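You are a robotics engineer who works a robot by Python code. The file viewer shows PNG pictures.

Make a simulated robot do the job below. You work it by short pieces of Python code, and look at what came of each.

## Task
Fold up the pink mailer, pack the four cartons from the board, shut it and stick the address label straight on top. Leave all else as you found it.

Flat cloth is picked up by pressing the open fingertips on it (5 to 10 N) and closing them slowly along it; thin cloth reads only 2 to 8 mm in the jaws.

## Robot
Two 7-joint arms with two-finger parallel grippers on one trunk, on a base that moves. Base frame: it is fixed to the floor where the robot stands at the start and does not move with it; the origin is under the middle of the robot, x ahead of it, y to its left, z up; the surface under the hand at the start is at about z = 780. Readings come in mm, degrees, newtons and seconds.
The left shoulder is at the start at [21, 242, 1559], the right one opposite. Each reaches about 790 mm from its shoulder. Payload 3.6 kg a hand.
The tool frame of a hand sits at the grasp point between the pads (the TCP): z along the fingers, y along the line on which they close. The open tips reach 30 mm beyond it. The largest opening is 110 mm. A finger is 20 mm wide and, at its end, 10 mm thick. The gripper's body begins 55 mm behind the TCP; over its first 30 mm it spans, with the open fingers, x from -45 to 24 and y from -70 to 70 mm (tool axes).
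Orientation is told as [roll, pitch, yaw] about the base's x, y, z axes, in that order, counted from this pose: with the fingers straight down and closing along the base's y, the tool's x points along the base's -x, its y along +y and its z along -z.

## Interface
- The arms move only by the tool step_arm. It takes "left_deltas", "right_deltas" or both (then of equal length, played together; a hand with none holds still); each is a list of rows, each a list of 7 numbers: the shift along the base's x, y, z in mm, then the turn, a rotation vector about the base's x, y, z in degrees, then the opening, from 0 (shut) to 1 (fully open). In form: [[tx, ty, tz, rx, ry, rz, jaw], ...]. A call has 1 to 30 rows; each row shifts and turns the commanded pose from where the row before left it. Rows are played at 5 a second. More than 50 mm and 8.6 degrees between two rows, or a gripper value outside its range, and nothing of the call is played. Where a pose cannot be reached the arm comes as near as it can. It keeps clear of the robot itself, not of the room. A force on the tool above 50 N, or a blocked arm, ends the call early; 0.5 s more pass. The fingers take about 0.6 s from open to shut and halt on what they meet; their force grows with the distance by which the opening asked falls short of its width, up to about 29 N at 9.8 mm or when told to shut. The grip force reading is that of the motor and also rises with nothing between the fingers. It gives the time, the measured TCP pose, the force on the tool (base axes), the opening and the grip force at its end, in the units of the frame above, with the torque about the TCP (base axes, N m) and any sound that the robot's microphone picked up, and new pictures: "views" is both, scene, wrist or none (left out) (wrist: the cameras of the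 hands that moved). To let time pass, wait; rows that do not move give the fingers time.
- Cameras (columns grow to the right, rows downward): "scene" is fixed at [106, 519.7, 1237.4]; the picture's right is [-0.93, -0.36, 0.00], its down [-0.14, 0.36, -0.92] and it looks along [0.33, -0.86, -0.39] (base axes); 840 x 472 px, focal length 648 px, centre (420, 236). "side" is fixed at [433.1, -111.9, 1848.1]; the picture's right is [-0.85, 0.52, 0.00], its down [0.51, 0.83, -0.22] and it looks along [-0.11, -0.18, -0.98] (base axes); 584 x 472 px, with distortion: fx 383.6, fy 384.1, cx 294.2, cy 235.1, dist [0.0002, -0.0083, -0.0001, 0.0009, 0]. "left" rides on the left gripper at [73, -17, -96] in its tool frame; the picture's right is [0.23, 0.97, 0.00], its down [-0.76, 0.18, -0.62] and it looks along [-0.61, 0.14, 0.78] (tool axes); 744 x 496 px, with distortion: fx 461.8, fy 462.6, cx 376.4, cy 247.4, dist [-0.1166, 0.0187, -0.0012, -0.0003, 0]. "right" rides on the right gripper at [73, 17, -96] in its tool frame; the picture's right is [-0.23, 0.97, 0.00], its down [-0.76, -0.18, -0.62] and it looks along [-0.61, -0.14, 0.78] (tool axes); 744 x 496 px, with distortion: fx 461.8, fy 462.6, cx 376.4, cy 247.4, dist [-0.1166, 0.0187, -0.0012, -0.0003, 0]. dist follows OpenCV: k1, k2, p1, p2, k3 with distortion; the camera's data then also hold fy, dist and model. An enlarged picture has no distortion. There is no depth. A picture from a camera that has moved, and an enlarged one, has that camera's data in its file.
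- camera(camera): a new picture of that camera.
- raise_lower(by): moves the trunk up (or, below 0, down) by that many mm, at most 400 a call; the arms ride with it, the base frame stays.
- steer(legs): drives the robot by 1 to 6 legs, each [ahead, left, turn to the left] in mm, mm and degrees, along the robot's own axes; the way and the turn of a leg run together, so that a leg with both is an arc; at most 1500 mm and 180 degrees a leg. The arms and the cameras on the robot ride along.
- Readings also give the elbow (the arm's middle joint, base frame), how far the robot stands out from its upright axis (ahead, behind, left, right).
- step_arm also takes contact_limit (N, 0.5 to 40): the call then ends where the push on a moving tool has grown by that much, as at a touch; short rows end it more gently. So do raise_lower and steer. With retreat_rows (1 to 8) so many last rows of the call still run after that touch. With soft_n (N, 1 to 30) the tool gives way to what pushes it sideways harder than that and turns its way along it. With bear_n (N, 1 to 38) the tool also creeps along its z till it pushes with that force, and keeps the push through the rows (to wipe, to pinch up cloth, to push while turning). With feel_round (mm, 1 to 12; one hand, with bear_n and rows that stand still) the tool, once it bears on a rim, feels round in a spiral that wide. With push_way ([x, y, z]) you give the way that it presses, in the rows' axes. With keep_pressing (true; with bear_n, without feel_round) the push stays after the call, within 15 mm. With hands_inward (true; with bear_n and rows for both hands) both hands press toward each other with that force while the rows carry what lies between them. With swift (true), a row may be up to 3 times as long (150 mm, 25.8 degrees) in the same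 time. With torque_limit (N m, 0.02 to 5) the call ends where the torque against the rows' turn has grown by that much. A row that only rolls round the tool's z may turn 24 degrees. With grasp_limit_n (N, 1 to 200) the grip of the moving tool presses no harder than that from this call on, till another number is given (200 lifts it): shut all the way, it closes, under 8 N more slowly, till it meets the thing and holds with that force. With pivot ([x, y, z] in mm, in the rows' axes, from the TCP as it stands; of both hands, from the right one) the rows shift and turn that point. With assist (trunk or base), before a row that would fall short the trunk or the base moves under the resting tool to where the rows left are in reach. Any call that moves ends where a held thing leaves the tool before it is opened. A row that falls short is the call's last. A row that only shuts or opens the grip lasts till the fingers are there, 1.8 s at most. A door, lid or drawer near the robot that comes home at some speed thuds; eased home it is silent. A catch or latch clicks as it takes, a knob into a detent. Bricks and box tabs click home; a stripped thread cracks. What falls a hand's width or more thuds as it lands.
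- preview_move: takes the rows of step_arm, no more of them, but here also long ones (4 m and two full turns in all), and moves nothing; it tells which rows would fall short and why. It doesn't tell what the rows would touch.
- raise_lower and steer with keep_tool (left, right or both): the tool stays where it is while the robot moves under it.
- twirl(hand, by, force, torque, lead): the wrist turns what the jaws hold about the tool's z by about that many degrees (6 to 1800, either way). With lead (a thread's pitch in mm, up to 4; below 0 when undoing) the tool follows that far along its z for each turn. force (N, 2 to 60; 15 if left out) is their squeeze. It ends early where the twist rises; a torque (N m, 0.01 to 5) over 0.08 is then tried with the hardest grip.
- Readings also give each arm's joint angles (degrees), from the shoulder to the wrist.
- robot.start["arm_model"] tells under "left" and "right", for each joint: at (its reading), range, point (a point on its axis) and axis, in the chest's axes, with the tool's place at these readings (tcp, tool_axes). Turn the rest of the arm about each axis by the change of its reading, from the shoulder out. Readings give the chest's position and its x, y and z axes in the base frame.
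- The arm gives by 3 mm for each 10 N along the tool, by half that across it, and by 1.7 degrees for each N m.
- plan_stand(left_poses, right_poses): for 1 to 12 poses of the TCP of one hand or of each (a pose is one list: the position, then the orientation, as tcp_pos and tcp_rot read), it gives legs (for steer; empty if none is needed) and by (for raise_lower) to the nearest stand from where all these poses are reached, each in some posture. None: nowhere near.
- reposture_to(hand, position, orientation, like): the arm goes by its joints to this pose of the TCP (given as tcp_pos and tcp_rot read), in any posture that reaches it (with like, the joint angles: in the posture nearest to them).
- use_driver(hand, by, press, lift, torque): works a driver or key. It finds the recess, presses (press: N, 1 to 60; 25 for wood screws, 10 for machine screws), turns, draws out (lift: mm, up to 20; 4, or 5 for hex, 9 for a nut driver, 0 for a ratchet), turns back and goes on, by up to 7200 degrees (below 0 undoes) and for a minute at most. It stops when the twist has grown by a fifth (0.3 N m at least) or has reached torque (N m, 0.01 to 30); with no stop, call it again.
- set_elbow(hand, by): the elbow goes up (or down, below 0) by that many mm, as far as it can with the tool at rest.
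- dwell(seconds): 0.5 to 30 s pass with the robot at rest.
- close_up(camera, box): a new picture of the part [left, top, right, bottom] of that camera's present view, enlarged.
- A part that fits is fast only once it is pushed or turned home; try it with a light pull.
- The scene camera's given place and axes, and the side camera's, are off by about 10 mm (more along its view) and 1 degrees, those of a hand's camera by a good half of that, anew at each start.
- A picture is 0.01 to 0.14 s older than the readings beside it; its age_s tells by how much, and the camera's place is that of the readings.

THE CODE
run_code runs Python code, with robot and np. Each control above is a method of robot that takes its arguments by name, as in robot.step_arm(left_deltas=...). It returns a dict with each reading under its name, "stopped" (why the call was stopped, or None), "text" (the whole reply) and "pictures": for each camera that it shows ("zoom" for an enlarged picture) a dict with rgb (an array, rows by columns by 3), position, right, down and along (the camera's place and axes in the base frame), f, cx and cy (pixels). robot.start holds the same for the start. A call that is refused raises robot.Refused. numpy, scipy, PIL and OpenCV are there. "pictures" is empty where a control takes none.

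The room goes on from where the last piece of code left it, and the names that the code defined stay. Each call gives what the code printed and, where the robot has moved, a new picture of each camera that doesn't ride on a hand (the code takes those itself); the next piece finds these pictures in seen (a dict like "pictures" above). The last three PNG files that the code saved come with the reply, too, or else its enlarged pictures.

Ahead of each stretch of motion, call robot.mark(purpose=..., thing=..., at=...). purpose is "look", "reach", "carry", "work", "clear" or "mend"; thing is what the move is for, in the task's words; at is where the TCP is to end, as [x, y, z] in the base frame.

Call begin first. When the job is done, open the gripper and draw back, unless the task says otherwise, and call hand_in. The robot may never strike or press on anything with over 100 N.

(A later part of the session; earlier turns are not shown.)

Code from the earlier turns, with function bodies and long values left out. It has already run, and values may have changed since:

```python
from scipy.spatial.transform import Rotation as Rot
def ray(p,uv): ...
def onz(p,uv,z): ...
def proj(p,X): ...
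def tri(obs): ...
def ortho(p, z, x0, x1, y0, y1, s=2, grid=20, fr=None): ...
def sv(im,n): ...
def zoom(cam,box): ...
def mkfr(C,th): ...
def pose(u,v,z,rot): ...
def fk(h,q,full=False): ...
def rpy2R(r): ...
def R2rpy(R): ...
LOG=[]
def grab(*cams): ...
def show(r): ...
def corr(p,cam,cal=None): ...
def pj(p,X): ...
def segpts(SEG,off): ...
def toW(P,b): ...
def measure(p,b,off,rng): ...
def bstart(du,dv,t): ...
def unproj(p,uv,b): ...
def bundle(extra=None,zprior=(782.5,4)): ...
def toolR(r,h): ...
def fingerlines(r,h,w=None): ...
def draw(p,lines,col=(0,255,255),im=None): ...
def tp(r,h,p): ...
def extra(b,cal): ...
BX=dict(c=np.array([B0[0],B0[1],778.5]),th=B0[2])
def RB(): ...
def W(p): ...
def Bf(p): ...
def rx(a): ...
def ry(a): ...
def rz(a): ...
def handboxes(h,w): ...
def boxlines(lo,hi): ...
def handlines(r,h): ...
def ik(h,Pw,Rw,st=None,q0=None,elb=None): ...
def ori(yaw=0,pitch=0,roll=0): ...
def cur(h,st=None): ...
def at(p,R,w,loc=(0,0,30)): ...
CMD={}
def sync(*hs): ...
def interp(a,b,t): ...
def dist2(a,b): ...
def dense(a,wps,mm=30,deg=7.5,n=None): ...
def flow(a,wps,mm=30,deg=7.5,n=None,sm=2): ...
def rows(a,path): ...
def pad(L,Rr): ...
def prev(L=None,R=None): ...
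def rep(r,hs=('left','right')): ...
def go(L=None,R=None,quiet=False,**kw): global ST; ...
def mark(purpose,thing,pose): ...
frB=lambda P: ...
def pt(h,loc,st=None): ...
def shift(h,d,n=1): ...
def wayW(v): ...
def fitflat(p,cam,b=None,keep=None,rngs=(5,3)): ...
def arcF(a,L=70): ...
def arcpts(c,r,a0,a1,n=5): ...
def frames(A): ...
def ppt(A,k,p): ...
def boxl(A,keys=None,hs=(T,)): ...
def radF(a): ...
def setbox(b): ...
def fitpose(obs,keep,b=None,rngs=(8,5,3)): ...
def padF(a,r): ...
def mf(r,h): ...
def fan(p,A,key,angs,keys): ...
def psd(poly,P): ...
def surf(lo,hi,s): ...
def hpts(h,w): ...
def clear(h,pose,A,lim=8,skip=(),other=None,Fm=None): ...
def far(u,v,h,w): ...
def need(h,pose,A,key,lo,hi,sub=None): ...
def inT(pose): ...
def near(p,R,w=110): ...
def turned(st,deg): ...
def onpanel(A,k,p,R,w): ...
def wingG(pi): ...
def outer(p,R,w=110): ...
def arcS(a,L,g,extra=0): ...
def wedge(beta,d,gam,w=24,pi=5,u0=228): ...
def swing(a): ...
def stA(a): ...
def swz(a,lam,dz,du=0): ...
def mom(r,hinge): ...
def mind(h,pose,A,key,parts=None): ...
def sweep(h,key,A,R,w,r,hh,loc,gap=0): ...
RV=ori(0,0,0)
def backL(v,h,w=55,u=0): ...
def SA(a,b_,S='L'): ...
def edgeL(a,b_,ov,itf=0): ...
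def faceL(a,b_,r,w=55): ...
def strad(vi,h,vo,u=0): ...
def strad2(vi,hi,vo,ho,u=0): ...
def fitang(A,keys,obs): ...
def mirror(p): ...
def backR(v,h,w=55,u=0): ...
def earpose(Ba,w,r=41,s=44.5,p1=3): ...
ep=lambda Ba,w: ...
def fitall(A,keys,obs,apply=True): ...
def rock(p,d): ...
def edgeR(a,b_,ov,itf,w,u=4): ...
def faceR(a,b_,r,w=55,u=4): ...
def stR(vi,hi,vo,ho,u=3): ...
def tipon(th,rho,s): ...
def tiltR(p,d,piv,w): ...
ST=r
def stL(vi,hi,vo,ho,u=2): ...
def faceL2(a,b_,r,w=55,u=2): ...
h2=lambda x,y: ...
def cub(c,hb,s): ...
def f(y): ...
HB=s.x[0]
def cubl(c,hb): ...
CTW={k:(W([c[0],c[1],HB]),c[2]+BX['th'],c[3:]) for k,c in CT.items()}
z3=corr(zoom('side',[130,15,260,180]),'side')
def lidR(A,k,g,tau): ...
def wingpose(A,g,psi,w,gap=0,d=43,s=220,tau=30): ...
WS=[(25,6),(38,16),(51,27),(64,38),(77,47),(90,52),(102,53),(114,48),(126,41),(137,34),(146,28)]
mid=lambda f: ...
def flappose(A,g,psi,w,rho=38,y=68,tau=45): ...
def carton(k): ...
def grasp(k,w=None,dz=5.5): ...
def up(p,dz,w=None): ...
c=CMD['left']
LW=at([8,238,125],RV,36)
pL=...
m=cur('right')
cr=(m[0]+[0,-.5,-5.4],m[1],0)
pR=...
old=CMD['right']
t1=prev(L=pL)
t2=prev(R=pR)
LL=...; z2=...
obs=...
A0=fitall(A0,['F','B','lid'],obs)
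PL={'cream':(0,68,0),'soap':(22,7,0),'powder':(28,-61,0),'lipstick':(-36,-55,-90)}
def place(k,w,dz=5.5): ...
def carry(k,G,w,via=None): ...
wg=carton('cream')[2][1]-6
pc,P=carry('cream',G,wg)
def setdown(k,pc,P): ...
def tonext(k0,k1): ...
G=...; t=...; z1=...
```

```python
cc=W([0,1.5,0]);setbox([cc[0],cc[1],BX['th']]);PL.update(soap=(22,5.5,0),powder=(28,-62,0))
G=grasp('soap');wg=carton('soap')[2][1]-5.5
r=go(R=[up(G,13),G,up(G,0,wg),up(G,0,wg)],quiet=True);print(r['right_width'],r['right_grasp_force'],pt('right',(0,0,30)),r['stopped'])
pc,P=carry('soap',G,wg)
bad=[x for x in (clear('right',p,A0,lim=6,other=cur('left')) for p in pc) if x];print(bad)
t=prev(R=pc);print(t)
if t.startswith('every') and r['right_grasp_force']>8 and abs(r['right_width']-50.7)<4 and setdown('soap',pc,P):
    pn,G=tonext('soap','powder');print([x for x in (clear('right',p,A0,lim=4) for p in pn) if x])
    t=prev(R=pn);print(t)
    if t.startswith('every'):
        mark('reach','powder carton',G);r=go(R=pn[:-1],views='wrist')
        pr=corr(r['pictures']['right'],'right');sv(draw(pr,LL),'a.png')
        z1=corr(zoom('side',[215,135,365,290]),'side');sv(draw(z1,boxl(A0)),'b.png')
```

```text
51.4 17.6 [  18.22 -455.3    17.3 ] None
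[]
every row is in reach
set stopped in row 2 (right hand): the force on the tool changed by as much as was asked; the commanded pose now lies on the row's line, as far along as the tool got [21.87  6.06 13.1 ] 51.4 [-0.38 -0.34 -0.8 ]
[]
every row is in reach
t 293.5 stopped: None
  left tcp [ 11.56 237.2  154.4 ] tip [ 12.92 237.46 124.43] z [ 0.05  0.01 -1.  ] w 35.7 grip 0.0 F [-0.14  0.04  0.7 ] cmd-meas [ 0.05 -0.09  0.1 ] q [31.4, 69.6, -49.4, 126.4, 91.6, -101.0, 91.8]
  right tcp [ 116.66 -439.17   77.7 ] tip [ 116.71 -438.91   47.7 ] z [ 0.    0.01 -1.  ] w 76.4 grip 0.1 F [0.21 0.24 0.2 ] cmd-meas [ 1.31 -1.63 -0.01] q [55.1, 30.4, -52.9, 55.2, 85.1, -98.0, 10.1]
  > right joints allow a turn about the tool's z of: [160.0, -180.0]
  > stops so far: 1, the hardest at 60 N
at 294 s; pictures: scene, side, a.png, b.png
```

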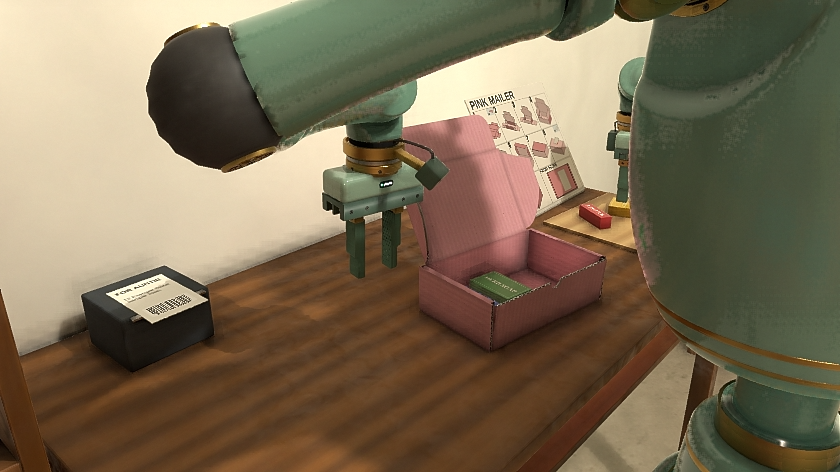

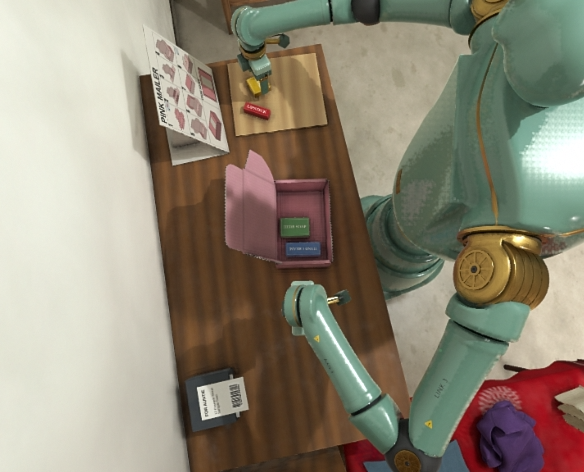

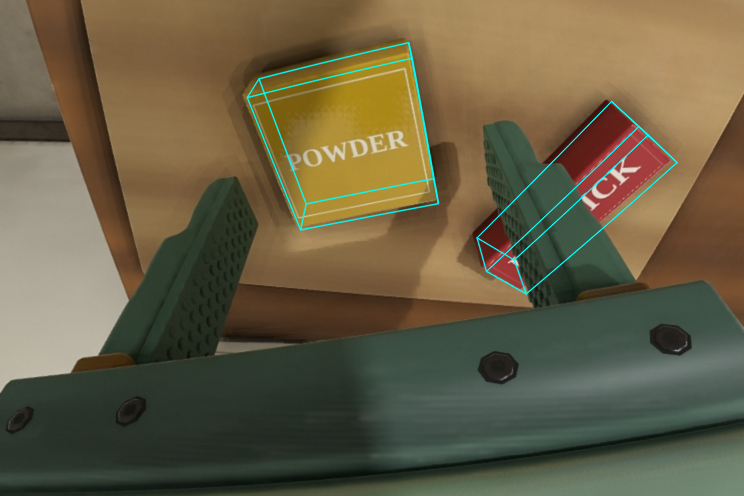

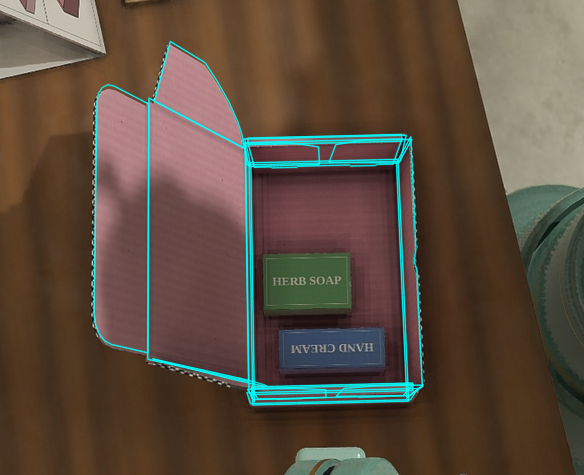

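```python
print([ (l['time_s'],l.get('heard')) for l in LOG[-12:] if 'heard' in l['text']])
def setdown2(k,pc,P):
    mark('carry',k+' carton into the pink mailer',P);r=go(R=pc+[up(P,1.5),up(P,-.3)],quiet=True)
    print('set',r['stopped'],pt('right',(0,0,30)),r['right_width'],RB().T@np.array(r['right_ft_force']));return not r['stopped']
G=grasp('powder',dz=4.5);wg=carton('powder')[2][1]-5
r=go(R=[up(G,13),G,up(G,0,wg),up(G,0,wg)],quiet=True);print(r['right_width'],r['right_grasp_force'],pt('right',(0,0,30)),r['stopped'])
PL.update(powder=(27,-62.5,0));P=place('powder',wg,dz=4.5)
wp=[up(G,45,wg),(np.array([85,-385,122.]),interp(G,P,.2)[1],wg),(np.array([22,-220,126.]),interp(G,P,.7)[1],wg),(np.array([20,-120,126.]),P[1],wg),(np.array([25,-63,122.]),P[1],wg),up(P,55),up(P,6)]
pc=flow(up(G,0,wg),wp,mm=32,sm=1)
def held(p,k,dz):
    d=carton(k)[2];S=np.array([[a*d[0]/2,b*d[1]/2,30+dz] for a in(-1,1) for b in(-1,1)]);return S@p[1].T+p[0]
for p in pc: H=held(p,'powder',4.5);print((p[0]+30*p[1][:,2]).round(0),H[:,1].min().round(),H[:,1].max().round(),clear('right',p,A0,lim=8))
t=prev(R=pc);print(t)
if t.startswith('every') and r['right_grasp_force']>8 and abs(r['right_width']-54.2)<4 and setdown2('powder',pc,P):
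    c=CMD['right'];wo=ST['right_width']+6;G=grasp('lipstick');c=(c[0],c[1],wo)
    pn=[c]+flow(c,[up(c,50),(np.array([22,-66,124.]),c[1],wo),(np.array([25,-200,126.]),interp(c,G,.4)[1],G[2]+6),(np.array([105,-325,112.]),interp(c,G,.9)[1],G[2]),up(G,50),up(G,20),G],mm=32,sm=1)
    print([x for x in (clear('right',p,A0,lim=4) for p in pn) if x]);t=prev(R=pn);print(t)
    if t.startswith('every'):
        mark('reach','lipstick carton',G);r=go(R=pn[:-1],views='wrist')
        pr=corr(r['pictures']['right'],'right');sv(draw(pr,LL),'a.png')
        z1=corr(zoom('side',[215,135,365,290]),'side');sv(draw(z1,boxl(A0)),'b.png')
```

```text
[]
55.0 16.6 [ 118.55 -441.6    14.7 ] None
[ 117. -440.   44.] -476.0 -404.0 []
[ 110. -427.   66.] -463.0 -391.0 []
[  97. -405.   80.] -441.0 -369.0 []
[  84. -379.   90.] -414.0 -344.0 []
[  72. -351.   93.] -385.0 -316.0 []
[  61. -321.   94.] -355.0 -288.0 []
[  50. -292.   94.] -325.0 -259.0 []
[  38. -263.   95.] -295.0 -231.0 []
[  29. -233.   96.] -264.0 -202.0 []
[  23. -203.   96.] -233.0 -173.0 []
[  21. -172.   96.] -201.0 -143.0 []
[  21. -141.   96.] -169.0 -113.0 []
[  21. -109.   95.] -137.0 -82.0 []
[ 24. -82.  89.] -109.0 -55.0 []
[ 26. -67.  73.] -94.0 -39.0 [(6.9, 'tipm', 'iR')]
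[ 27. -63.  45.] -90.0 -35.0 [(5.8, 'finm', 'iR'), (7.3, 'finm', 'sR')]
[ 27. -62.  14.] -90.0 -35.0 [(5.9, 'finm', 'iR'), (7.4, 'finm', 'sR')]
every row is in reach
set None [ 25.44 -59.6   10.2 ] 55.0 [-1.23 -1.06  7.2 ]
[[(0.0, 'finm', 'iR'), (1.5, 'finm', 'sR'), (2.5, 'clampm', 'sR'), (3.3, 'finm', 'eBR'), (4.0, 'clampm', 'iR')], [(-0.3, 'finm', 'iR'), (1.2, 'finm', 'sR'), (3.0, 'finm', 'eBR')], [(2.5, 'tipm', 'iR'), (4.0, 'tipm', 'sR')]]
every row is in reach
t 303.2 stopped: None
  left tcp [ 11.33 238.   153.5 ] tip [ 12.7  238.25 123.53] z [ 0.05  0.01 -1.  ] w 35.7 grip 0.0 F [-0.43 -0.25  0.  ] cmd-meas [ 0.28 -0.88  1.  ] q [31.4, 69.6, -49.4, 126.4, 91.6, -101.0, 91.8]
  right tcp [ 121.3  -350.84   75.5 ] tip [ 121.31 -350.95   45.5 ] z [ 0. -0. -1.] w 46.5 grip 0.0 F [-0.06  0.31 -0.6 ] cmd-meas [ 1.21 -1.2  -0.35] q [54.5, 24.9, -57.0, 62.4, 83.5, -101.1, 70.3]
  > right joints allow a turn about the tool's z of: [100.0, -240.0]
  > stops so far: 1, the hardest at 60 N
at 303 s; pictures: scene, side, a.png, b.png
```

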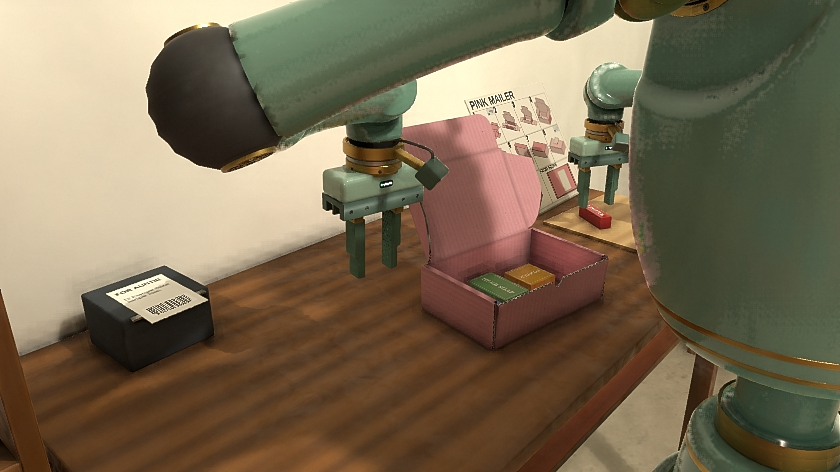

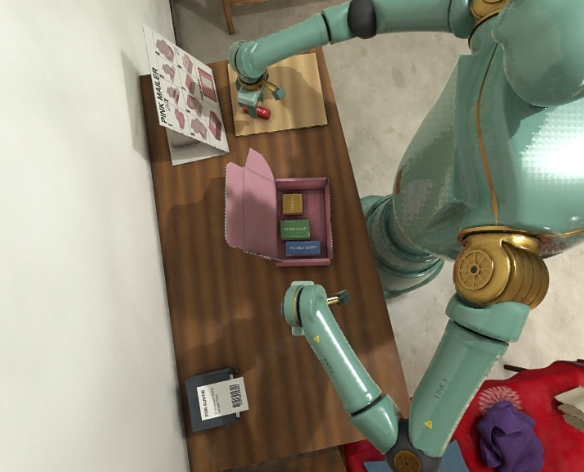

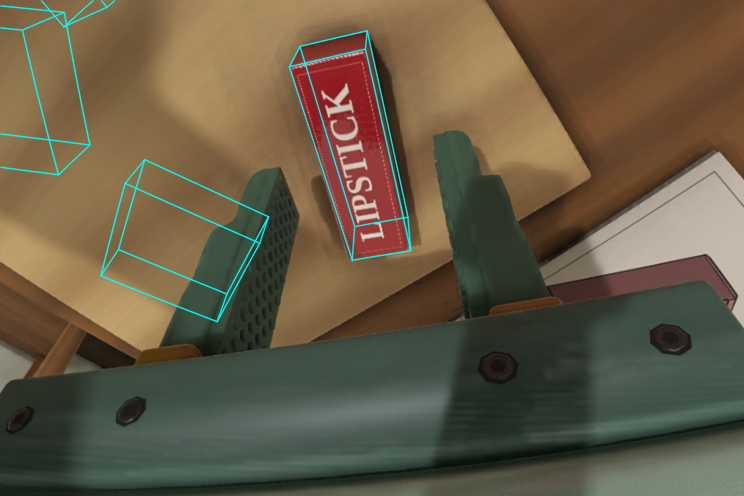

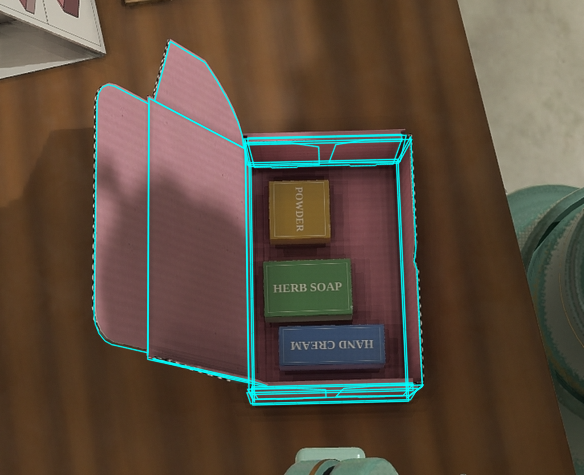

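```python
cc=W([0,-2.5,0]);setbox([cc[0],cc[1],BX['th']])
for n,h_,U in(('powder',21.5,[(269,181),(329,181),(330,238),(270,238)]),('soap',27,[(264,260),(352,260),(353,316),(263,316)]),('cream',30,[(280,326),(384,326),(384,364),(280,364)])):
    print(n,[Bf(onz(z1,uv,779.3+h_))[:2].round() for uv in U])
G=grasp('lipstick',dz=6);wg=carton('lipstick')[2][1]-5
for yw in(-90,90):
    PL['lipstick']=(-35,-50,yw);P=place('lipstick',wg,dz=8.5)
    f_=lambda a:ori(carton('lipstick')[1]+a*(yw-carton('lipstick')[1]),0,0)
    wp=[up(G,45,wg),(np.array([85,-320,124.]),f_(.2),wg),(np.array([10,-215,128.]),f_(.6),wg),(np.array([-30,-110,128.]),f_(.95),wg),(np.array([-35,-52,122.]),P[1],wg),up(P,55),up(P,6)]
    pc=flow(up(G,0,wg),wp,mm=32,sm=1)
    print(yw,len(pc),[x for x in (clear('right',p,A0,lim=8,other=cur('left')) for p in pc) if x],prev(R=[G]+pc))
    if yw==-90: keep=(pc,P)
for p in keep[0]: H=held(p,'lipstick',6);print((p[0]+30*p[1][:,2]).round(0),H[:,1].min().round(),H[:,1].max().round(),H[:,0].max().round())
```

```text
powder [array([ 51., -88.]), array([ -4., -87.]), array([ -4., -32.]), array([ 52., -33.])]
soap [array([ 57., -11.]), array([-23.,  -9.]), array([-22.,  44.]), array([59., 42.])]
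cream [array([44., 52.]), array([-50.,  54.]), array([-48.,  89.]), array([45., 86.])]
-90 15 [] right hand would fall short: row 12, 13, 15 (row 12: joint 3, 7 at its end (1 is at the shoulder); short by 32.0 mm and 5.0 degrees; the last pose is in reach with the trunk moved by 50.0 mm; with assist the robot looks for a place from which the rows are in reach)
90 20 [] every row is in reach
[ 121. -349.   46.] -374.0 -324.0 161.0
[ 109. -340.   70.] -367.0 -313.0 149.0
[  91. -323.   86.] -354.0 -293.0 130.0
[  72. -301.   94.] -334.0 -267.0 109.0
[  53. -275.   96.] -311.0 -239.0 88.0
[  34. -249.   97.] -287.0 -211.0 67.0
[  17. -223.   98.] -262.0 -183.0 47.0
[   3. -194.   98.] -234.0 -154.0 29.0
[  -9. -165.   98.] -205.0 -124.0 13.0
[ -20. -135.   98.] -175.0 -95.0 -2.0
[ -29. -104.   97.] -144.0 -65.0 -14.0
[-33. -76.  92.] -114.0 -37.0 -20.0
[-35. -56.  77.] -95.0 -18.0 -23.0
[-35. -50.  49.] -89.0 -12.0 -23.0
[-35. -50.  18.] -89.0 -11.0 -23.0
at 303 s; pictures: scene, side
```

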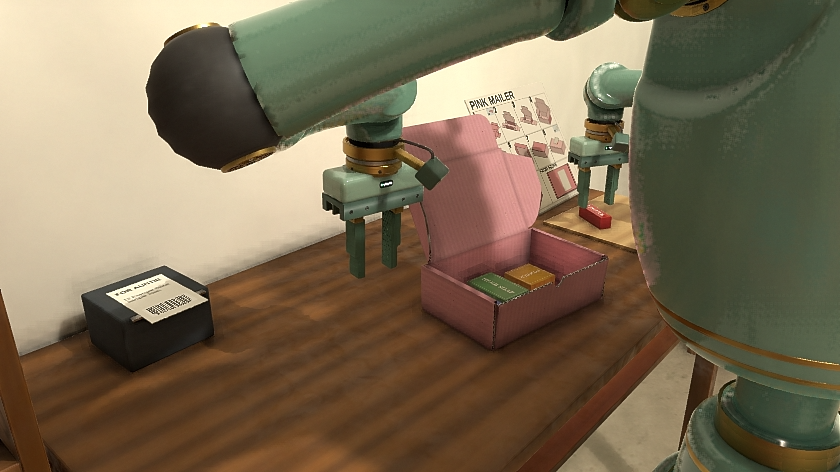

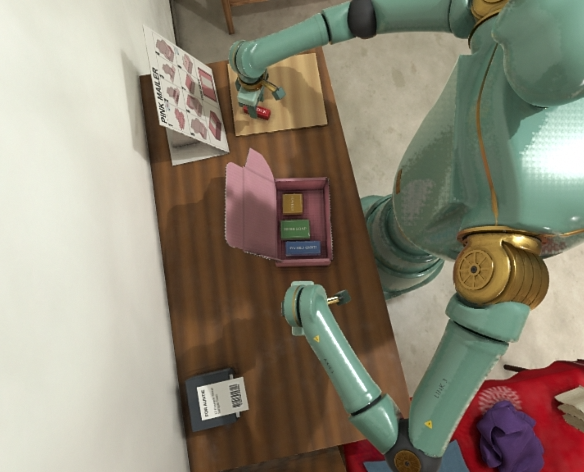

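```python
r=go(R=[up(G,13),G,up(G,0,wg),up(G,0,wg)],quiet=True);print(r['right_width'],r['right_grasp_force'],pt('right',(0,0,30)),r['stopped'])
yw=90;PL['lipstick']=(-36.5,-53,yw);P=place('lipstick',wg,dz=8.3)
f_=lambda a:ori(carton('lipstick')[1]+a*(yw-carton('lipstick')[1]),0,0)
wp=[up(G,45,wg),(np.array([85,-320,124.]),f_(.22),wg),(np.array([10,-215,128.]),f_(.62),wg),(np.array([-30,-110,128.]),f_(.97),wg),(np.array([-36,-54,122.]),P[1],wg),up(P,55),up(P,6)]
pc=flow(up(G,0,wg),wp,mm=32,deg=8,sm=1)
bad=[x for x in (clear('right',p,A0,lim=5,other=cur('left')) for p in pc) if x];print(bad)
t=prev(R=pc);print(t)
if t.startswith('every') and r['right_grasp_force']>8 and abs(r['right_width']-23.4)<4: setdown2('lipstick',pc,P)
pr=corr(grab('right')[0],'right');sv(draw(pr,boxl(A0,['F','B','sR','sL','floor'])),'a.png')
z1=corr(zoom('side',[215,135,365,290]),'side');sv(draw(z1,boxl(A0)),'b.png');z2=corr(zoom('scene',[370,100,640,360]),'scene');sv(draw(z2,boxl(A0,['F','B','lid','flap','wR','wL','oL','oR'])),'c.png')
```

```text
23.1 13.2 [ 123.04 -350.38   16.3 ] None
[]
every row is in reach
set None [-37.84 -51.56   9.9 ] 23.1 [ 0.14 -0.04  0.3 ]
at 309 s; pictures: scene, side, a.png, b.png, c.png
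```

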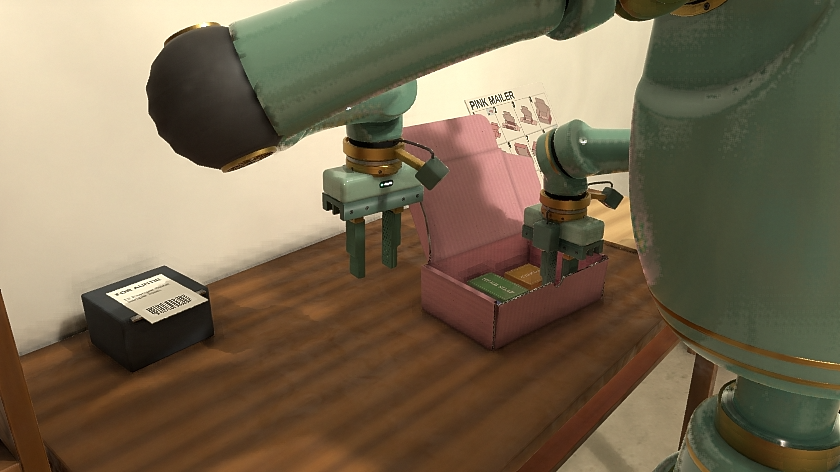

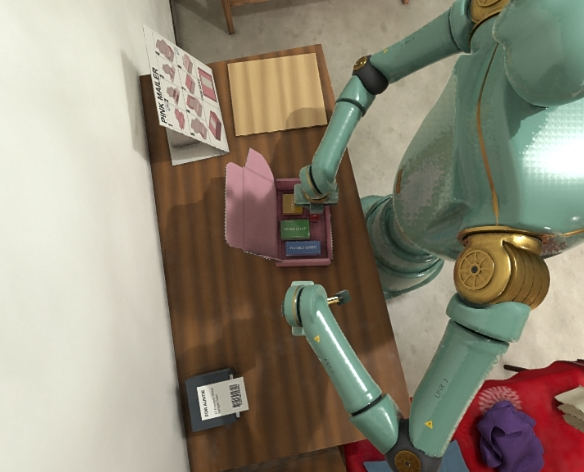

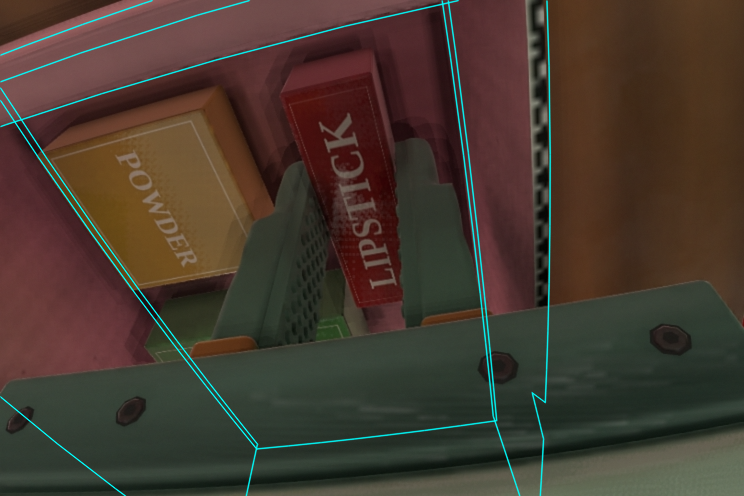

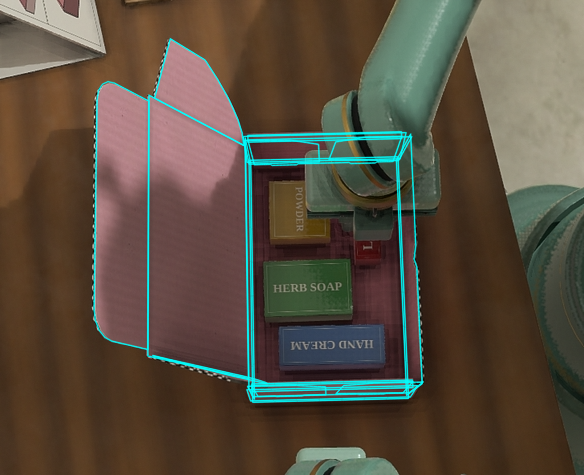

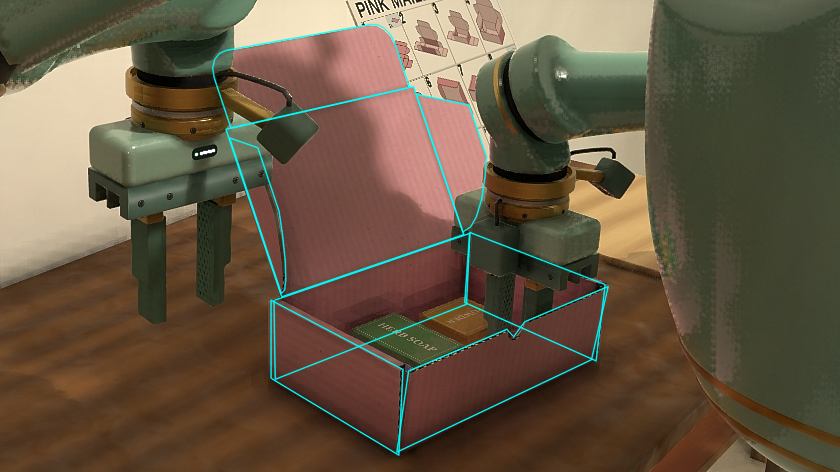

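```python
A0['wR']=0;print(A0)
def standd(p,h='right'):
    a=Bf(onz(z3,(391,397),779.5));b=Bf(onz(z3,(343,156),779.5));e=(b-a)/np.linalg.norm(b-a);n=np.cross(e,[0,0,1.]);n=n*np.sign(-n[0]);t=-n*np.sin(np.radians(22))+np.array([0,0,np.cos(np.radians(22))]);N=np.cross(e,t)
    X=np.vstack(list(hpts(h,p[2]).values()))@p[1].T+p[0]-a
    q=np.c_[X@e,X@t,X@N];d=np.c_[np.maximum(0,np.maximum(-q[:,0],q[:,0]-300)),np.maximum(0,q[:,1]-225),q[:,2]];return round(np.linalg.norm(d,axis=1).min())
WR0=wingpose(A0,-1,0,0,gap=8);WSR=[(12,0)]+WS;WR=[wingpose(A0,-1,a,w) for a,w in WSR]
c=CMD['right'];c=(c[0],c[1],29);Rw=WR0[1];mid=lambda f:interp(c,(c[0],Rw,0),f)[1]
pR=[c]+flow(c,[up(c,55),at([-30,-70,100],mid(.08),24),at([20,-175,112],mid(.5),5),at([95,-196,120],mid(.9),0),at([128,-190,122],Rw,0),(WR0[0]-18*Rw[:,2],Rw,0),WR0],mm=28,sm=1)
for p in pR+WR: print((p[0]+30*p[1][:,2]).round(0),round(p[2]),clear('right',p,A0,lim=5,skip=['wR'] if any(p is q for q in WR) else []),standd(p))
print(prev(R=pR+WR))
LC=at([-35,112.8,45],RV,32)
pL=flow(CMD['left'],[at([-25,150,108],RV,34),at([-35,114,98],RV,32),LC],mm=20,sm=1);print([x for x in (clear('left',p,A0,lim=5) for p in pL) if x],prev(L=pL))
Aw={**A0,'wR':72}
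for tau,y in[(45,68),(52,66),(58,64)]:
    FR=[flappose(Aw,-1,a,3,y=y,tau=tau) for a in (0,20,40,60,80,104)]
    print(tau,[x for x in (clear('right',p,{**Aw,'flap':a},lim=6,skip=['flap']) for a,p in zip((0,20,40,60,80,104),FR)) if x],prev(R=[pR[6],pR[12],WR0,WR[-1],(WR[-1][0]-70*Rw[:,2],Rw,40),(FR[0][0]-45*FR[0][1][:,2],FR[0][1],30)]+FR))
```

```text
{'B': 88.5572071397987, 'lid': -28.76556085807871, 'wL': 72, 'eBL': 90, 'eBR': 90, 'F': 83.83355856520552, 'eFL': 90, 'eFR': 90, 'oL': 90, 'sL': 88, 'iL': 92, 'sR': 88, 'iR': 92, 'oR': 90, 'wR': 0}
[-36. -53.  11.] 29 [] 248
[-36. -53.  38.] 29 [] 255
[-35. -56.  63.] 28 [] 258
[-32. -65.  85.] 26 [] 252
[-25. -81.  98.] 22 [] 237
[ -16. -101.  103.] 18 [] 216
[  -5. -122.  105.] 15 [] 195
[   5. -143.  108.] 11 [] 178
[  16. -163.  110.] 7 [] 163
[  32. -176.  113.] 5 [] 145
[  51. -183.  115.] 3 [] 124
[  71. -189.  117.] 2 [] 103
[  92. -193.  119.] 1 [] 82
[ 113. -189.  122.] 0 [] 61
[ 125. -175.  124.] 0 [] 48
[ 125. -153.  122.] 0 [] 44
[ 110. -153.  131.] 0 [] 61
[ 104. -152.  135.] 6 [] 67
[ 100. -147.  137.] 16 [] 71
[  98. -141.  138.] 27 [] 74
[  97. -132.  139.] 38 [] 74
[  97. -122.  139.] 47 [] 73
[  98. -112.  138.] 52 [] 71
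[  99. -104.  138.] 53 [] 70
[ 98. -96. 138.] 48 [] 72
[ 98. -88. 138.] 41 [] 73
[ 99. -82. 138.] 34 [(4.4, 'finm', 'lid'), (4.4, 'tipm', 'lid')] 74
[100. -78. 137.] 28 [(2.8, 'finm', 'lid'), (2.8, 'tipm', 'lid')] 74
right hand would fall short: row 15 (row 15: the arm is stretched; short by 19.0 mm and 3.0 degrees; another posture of the arm reaches the last pose; with assist the robot looks for a place from which the rows are in reach)
[] every row is in reach
45 [] right hand would fall short: row 3, 6, 7 (row 3: the arm is stretched; short by 17.0 mm and 3.0 degrees; another posture of the arm reaches the last pose; with assist the robot looks for a place from which the rows are in reach)
52 [] right hand would fall short: row 3, 6, 7, 8 (row 3: the arm is stretched; short by 17.0 mm and 3.0 degrees; another posture of the arm reaches the last pose; with assist the robot looks for a place from which the rows are in reach)
58 [] right hand would fall short: row 3, 6, 7, 8 (row 3: the arm is stretched; short by 17.0 mm and 3.0 degrees; another posture of the arm reaches the last pose; with assist the robot looks for a place from which the rows are in reach)
at 309 s; pictures: scene, side
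```

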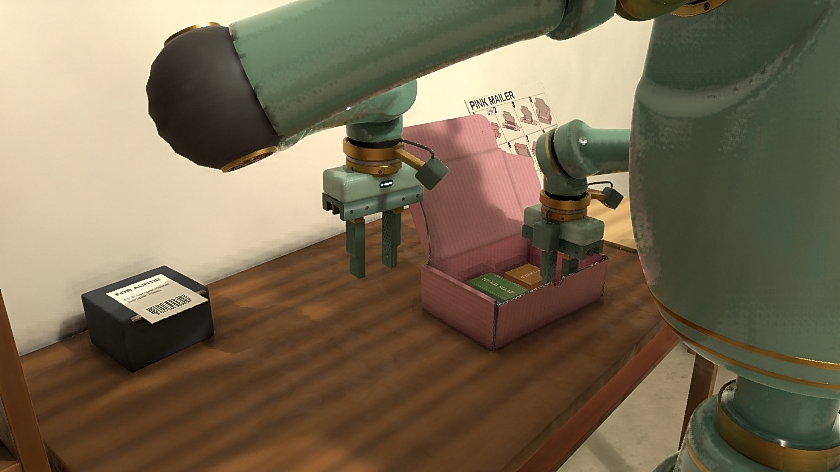

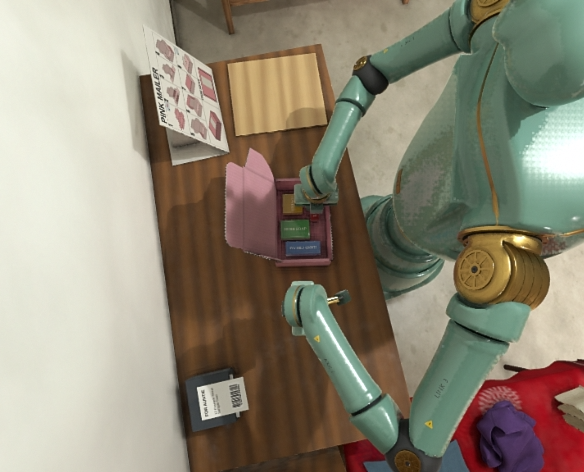

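```python
def yawed(p,A,g,deg,loc):
    "turn the hand about the lid's long axis through tool point loc, so that it comes from the front"
    ax=frames(A)['lid'][0][:,0];Rr=Rot.from_rotvec(np.radians(deg)*g*ax).as_matrix();q=p[0]+p[1]@np.array(loc,float);return (q+Rr@(p[0]-q),Rr@p[1],p[2])
def wingR(a,w,yw,gap=0):
    p=wingpose(A0,-1,a,w,gap=gap);return yawed(p,A0,-1,yw,(-10,w/2+5,30))
WR0=wingR(0,0,12,gap=13);print(WR0[1][:,2],wingpose(A0,-1,0,0)[1][:,2])
WR=[wingR(a,w,yw) for (a,w),yw in zip(WSR,[12,10,8,6,4,2,0,0,0,0,0,0])]
Rw=WR0[1];mid=lambda f:interp(c,(c[0],Rw,0),f)[1]
pR=[c]+flow(c,[up(c,55),at([-30,-70,100],mid(.08),24),at([20,-175,112],mid(.5),5),at([95,-194,119],mid(.9),0),at([126,-184,120],Rw,0),WR0],mm=26,sm=1)
for p in pR[-6:]: print((p[0]+30*p[1][:,2]).round(0),clear('right',p,A0,lim=9),standd(p))
for (a,w),p in zip(WSR,WR): print(a,clear('right',p,{**A0,'wR':a},lim=3))
print(prev(R=pR+WR))
Rw=WR[-1][1]
for tau,y,a0 in[(45,68,18),(45,68,25),(38,70,20)]:
    FR=[flappose(Aw,-1,a,3,y=y,tau=tau) for a in (a0,40,60,80,104)]
    nf=frames({**Aw,'flap':a0})['flap'][0][:,2]
    F0=(FR[0][0]-nf*a0*.8,FR[0][1],44);F1=(F0[0]-42*F0[1][:,2]-nf*4,F0[1],44)
    print(tau,a0,clear('right',F0,Aw,lim=25),clear('right',F1,Aw,lim=25),prev(R=[pR[6],pR[12],WR0,WR[-1],(WR[-1][0]-70*Rw[:,2],Rw,40),F1,F0]+FR))
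```

```text
[-0.1   0.85 -0.52] [-0.25  0.87 -0.43]
[  42. -180.  114.] [] 141
[  63. -186.  116.] [] 121
[  84. -189.  118.] [] 102
[ 106. -188.  119.] [] 82
[ 122. -175.  120.] [(8.5, 'tipp', 'wR')] 65
[ 129. -154.  120.] [(4.7, 'finp', 'wR')] 55
12 [(-0.1, 'tipp', 'wR')]
25 [(-0.3, 'tipp', 'wR')]
38 [(-0.4, 'tipp', 'wR')]
51 [(-0.4, 'tipp', 'wR')]
64 [(-0.3, 'tipp', 'wR')]
77 [(-0.2, 'tipp', 'wR')]
90 [(-0.0, 'tipp', 'wR')]
102 [(0.0, 'tipp', 'wR')]
114 [(0.0, 'tipp', 'wR')]
126 [(0.0, 'tipp', 'wR')]
137 [(0.0, 'tipp', 'wR')]
146 [(0.0, 'tipp', 'wR'), (2.8, 'finm', 'lid'), (2.8, 'tipm', 'lid')]
every row is in reach
45 18 [(15.3, 'tipp', 'flap'), (15.7, 'tipm', 'flap'), (15.9, 'finm', 'flap'), (20.7, 'finp', 'flap')] [(22.4, 'tipp', 'flap'), (24.7, 'tipm', 'flap')] every row is in reach
45 25 [(13.4, 'tipp', 'flap'), (14.2, 'tipm', 'flap'), (14.8, 'finm', 'flap'), (20.9, 'finp', 'flap')] [(23.8, 'tipp', 'flap'), (25.0, 'tipm', 'flap')] every row is in reach
38 20 [(14.4, 'tipp', 'flap'), (15.2, 'tipm', 'flap'), (15.7, 'finm', 'flap'), (19.6, 'finp', 'flap')] [(22.4, 'tipp', 'flap')] every row is in reach
at 309 s; pictures: scene, side
```

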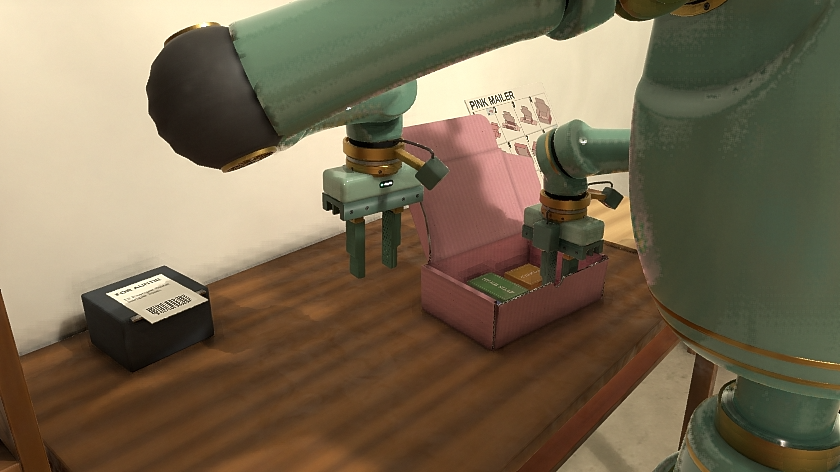

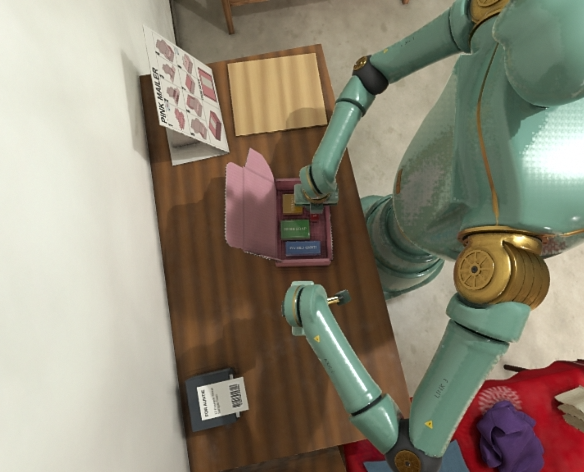

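```python
pL2=[CMD['left']]*3+pL
mark('reach','right wing of the lid of the pink mailer',WR0);r=go(pL2,pR[:-2],views='wrist')
pr=corr(r['pictures']['right'],'right');sv(draw(pr,boxl(A0,['lid','wR','flap','B','oR'])),'a.png')
pl=corr(r['pictures']['left'],'left');sv(draw(pl,boxl(A0,['sL','oL','iL','floor'])),'c.png')
z1=corr(zoom('side',[215,120,365,290]),'side');sv(draw(z1,boxl(A0)),'b.png')
```

```text
t 312.6 stopped: None
  left tcp [-34.2  113.44  74.2 ] tip [-34.04 113.39  44.2 ] z [ 0.01 -0.   -1.  ] w 32.9 grip 0.0 F [-0.14  0.04  0.1 ] cmd-meas [-0.8  -0.64  0.8 ] q [31.6, 45.3, -63.5, 120.9, 78.8, -110.1, 110.6]
  right tcp [ 108.67 -209.68  136.  ] tip [ 105.43 -185.39  118.69] z [-0.11  0.81 -0.58] w 0.0 grip 22.5 F [-0.62  0.68  0.6 ] cmd-meas [ 0.42 -2.03  0.57] q [49.1, 17.7, -39.0, 54.1, 126.1, -106.0, -25.2]
  > left joints allow a turn about the tool's z of: [280.0, -60.0]
  > right joints allow a turn about the tool's z of: [220.0, -150.0]
  > stops so far: 1, the hardest at 60 N
at 313 s; pictures: scene, side, a.png, c.png, b.png
```

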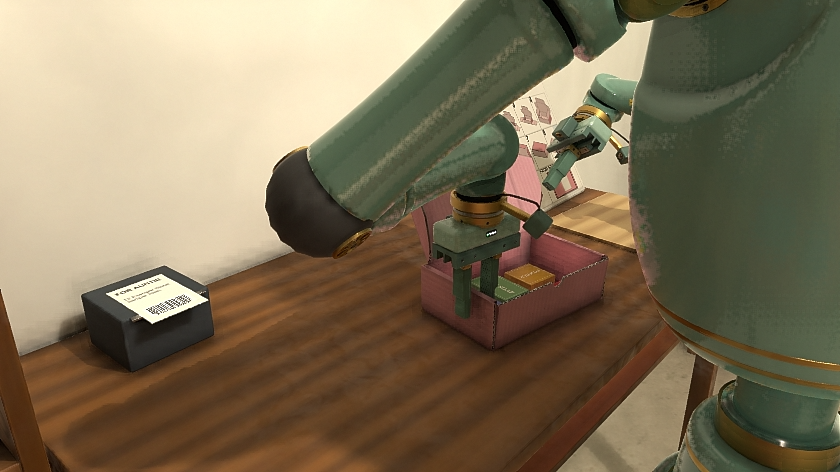

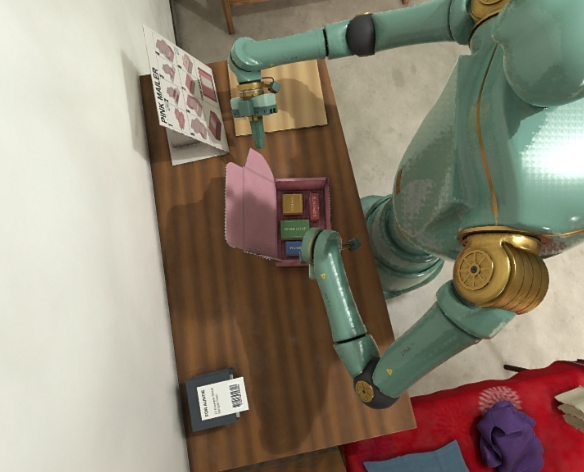

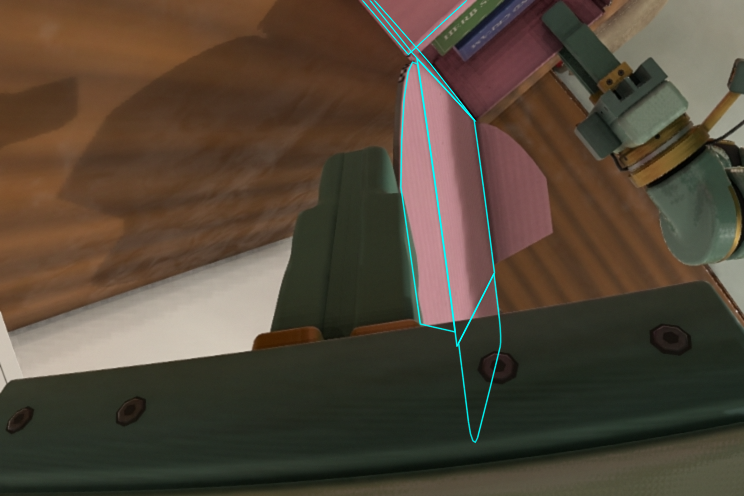

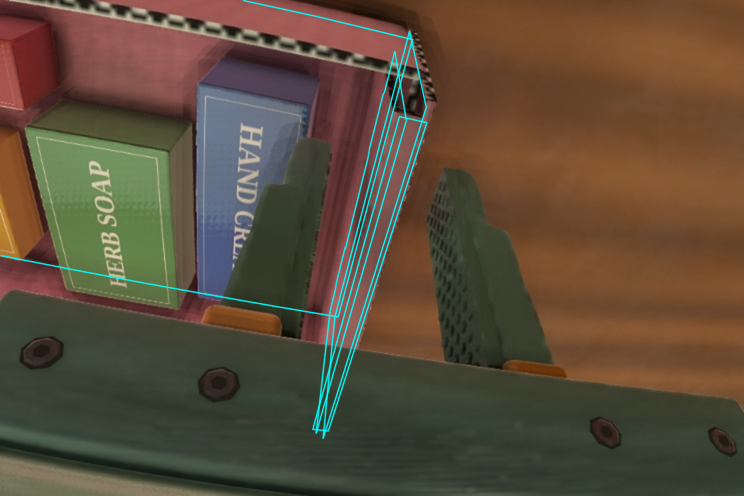

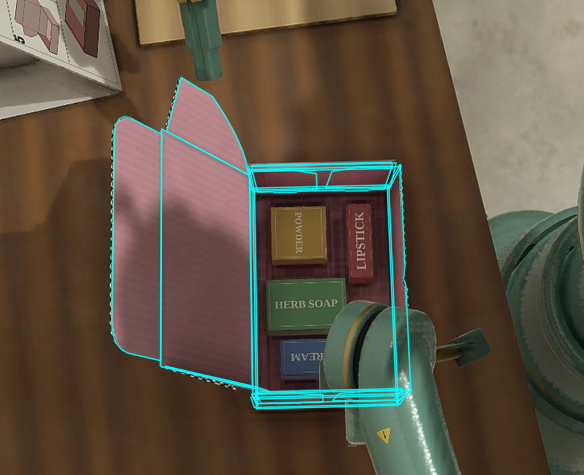

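```python
c=CMD['left'];LCl=(c[0],c[1],0);mark('work','hold the pink mailer by its left side wall',LCl)
go(L=[LCl]*2,quiet=True);r=go(L=[LCl]*3,bear_n=12,push_way=[0,0,-1],keep_pressing=True,quiet=True);print(r['left_width'],r['left_grasp_force'],pt('left',(0,0,30)))
mark('reach','right wing of the lid of the pink mailer',WR0);r=go(R=pR[-2:],quiet=True)
mark('work','right wing of the lid of the pink mailer',WR[-1]);r=go(R=WR+[WR[-1]],contact_limit=8,views='wrist')
A={**A0,'wR':146}
pr=corr(r['pictures']['right'],'right');sv(draw(pr,boxl(A,['lid','wR','flap'])),'a.png')
z1=corr(zoom('side',[215,120,365,290]),'side');sv(draw(z1,boxl(A)),'b.png')
```

```text
8.9 29.3 [-33.89 113.18  43.9 ]
t 318.8 stopped: stopped in row 8 (right hand): the force on the tool changed by as much as was asked; the commanded pose now lies on the row's line, as far along as the tool got
  left tcp [-34.75 113.    74.4 ] tip [-34.6  112.95  44.4 ] z [ 0.01 -0.   -1.  ] w 9.0 grip 28.9 F [-0.06  0.31 11.6 ] cmd-meas [-0.25 -0.2   0.6 ] q [31.6, 45.2, -63.5, 120.8, 78.6, -109.9, 109.6]
  right tcp [ 104.13 -140.42  153.  ] tip [  96.66 -114.39  140.09] z [-0.25  0.87 -0.43] w 52.1 grip 0.0 F [ 1.13 -1.54  0.5 ] cmd-meas [ 3.4  36.93 -2.95] q [52.6, 7.6, -39.2, 42.7, 134.0, -113.4, -28.8]
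  > left_still pressing with: 12
  > right joints allow a turn about the tool's z of: [210.0, -150.0]
  > stops so far: 1, the hardest at 60 N
  > stopped in row 8 (right hand): the force on the tool changed by as much as was asked; the commanded pose now lies on the row's line, as far along as the tool got
at 319 s; pictures: scene, side, a.png, b.png
```

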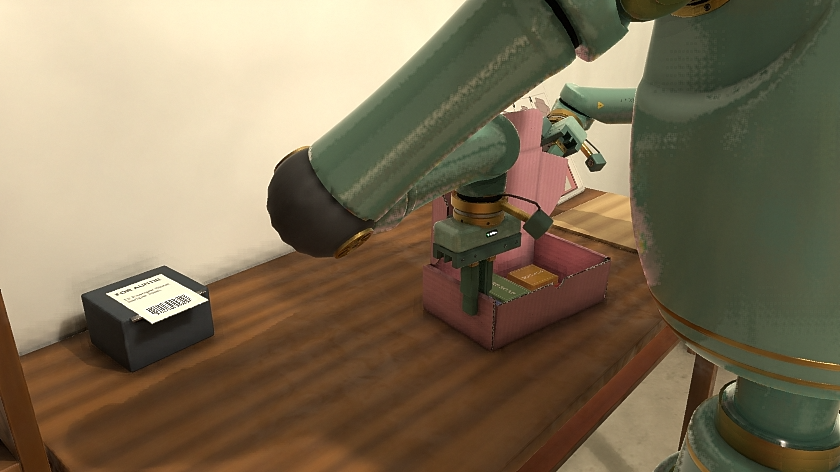

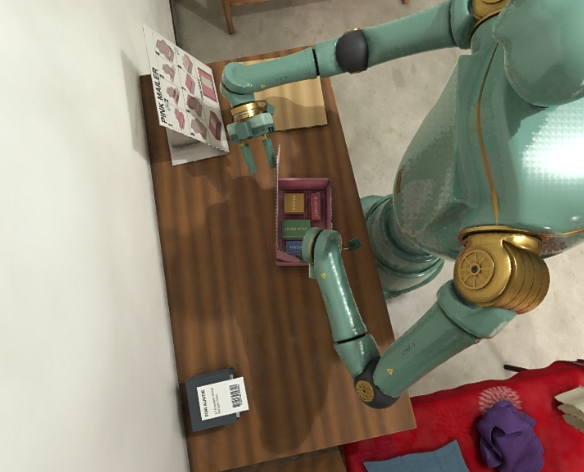

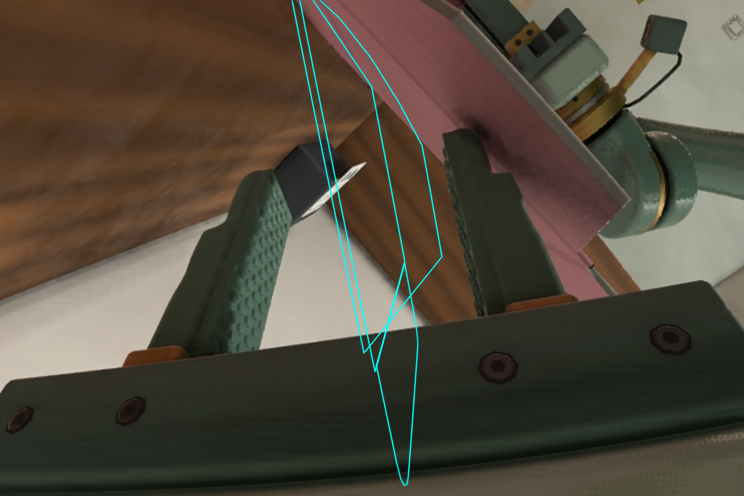

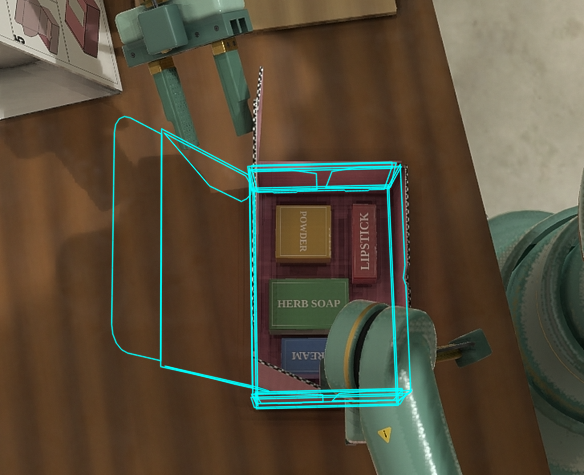

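```python
Af=fitang({**A0,'lid':5,'wR':7},['lid','wR'],[(z1,'wR',[252,-164.5,1.5],(261,68)),(z1,'lid',[280.3,105,1.5],(257,363)),(pr,'wR',[252,-164.5,1.5],(628,203))])
print(clear('left',cur('left'),Af,lim=10,skip=['oL','iL','sL','eFL','eBL']))
sync('right');c=CMD['right']=(*CMD['right'][:2],52)
path=dense(c,[(c[0]-30*c[1][:,2]+[4,0,-2],c[1],54),(c[0]-68*c[1][:,2]+[-14,-2,-4],c[1],58)],mm=14);print(prev(R=path))
mark('mend','right wing of the lid of the pink mailer',path[-1]);r=go(R=path,views='wrist')
pr=corr(r['pictures']['right'],'right');sv(pr['rgb'],'a.png')
z1=corr(zoom('side',[215,120,365,290]),'side');sv(z1['rgb'],'b.png')
```

```text
{'lid': np.float64(6.2), 'wR': np.float64(8.8)} [-0.1  1.2 -0.4 -3.1 -4.5 -4.1]
[(-1.1, 'box', 'wL'), (7.4, 'flange', 'wL')]
every row is in reach
t 320.5 stopped: None
  left tcp [-34.84 112.95  74.4 ] tip [-34.68 112.95  44.4 ] z [ 0.01 -0.   -1.  ] w 9.0 grip 29.1 F [0.59 0.57 9.8 ] cmd-meas [-0.16 -0.15  0.6 ] q [31.6, 45.2, -63.5, 120.8, 78.6, -109.9, 109.8]
  right tcp [ 107.94 -201.43  177.4 ] tip [ 100.5  -175.38  164.52] z [-0.25  0.87 -0.43] w 57.1 grip 0.0 F [ 0.35 -0.61  0.2 ] cmd-meas [-0.87  0.02  0.86] q [54.8, 13.6, -37.7, 43.4, 141.6, -122.0, -24.3]
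  > left_still pressing with: 12
  > right joints allow a turn about the tool's z of: [210.0, -170.0]
  > stops so far: 1, the hardest at 60 N
at 320 s; pictures: scene, side, a.png, b.png
```

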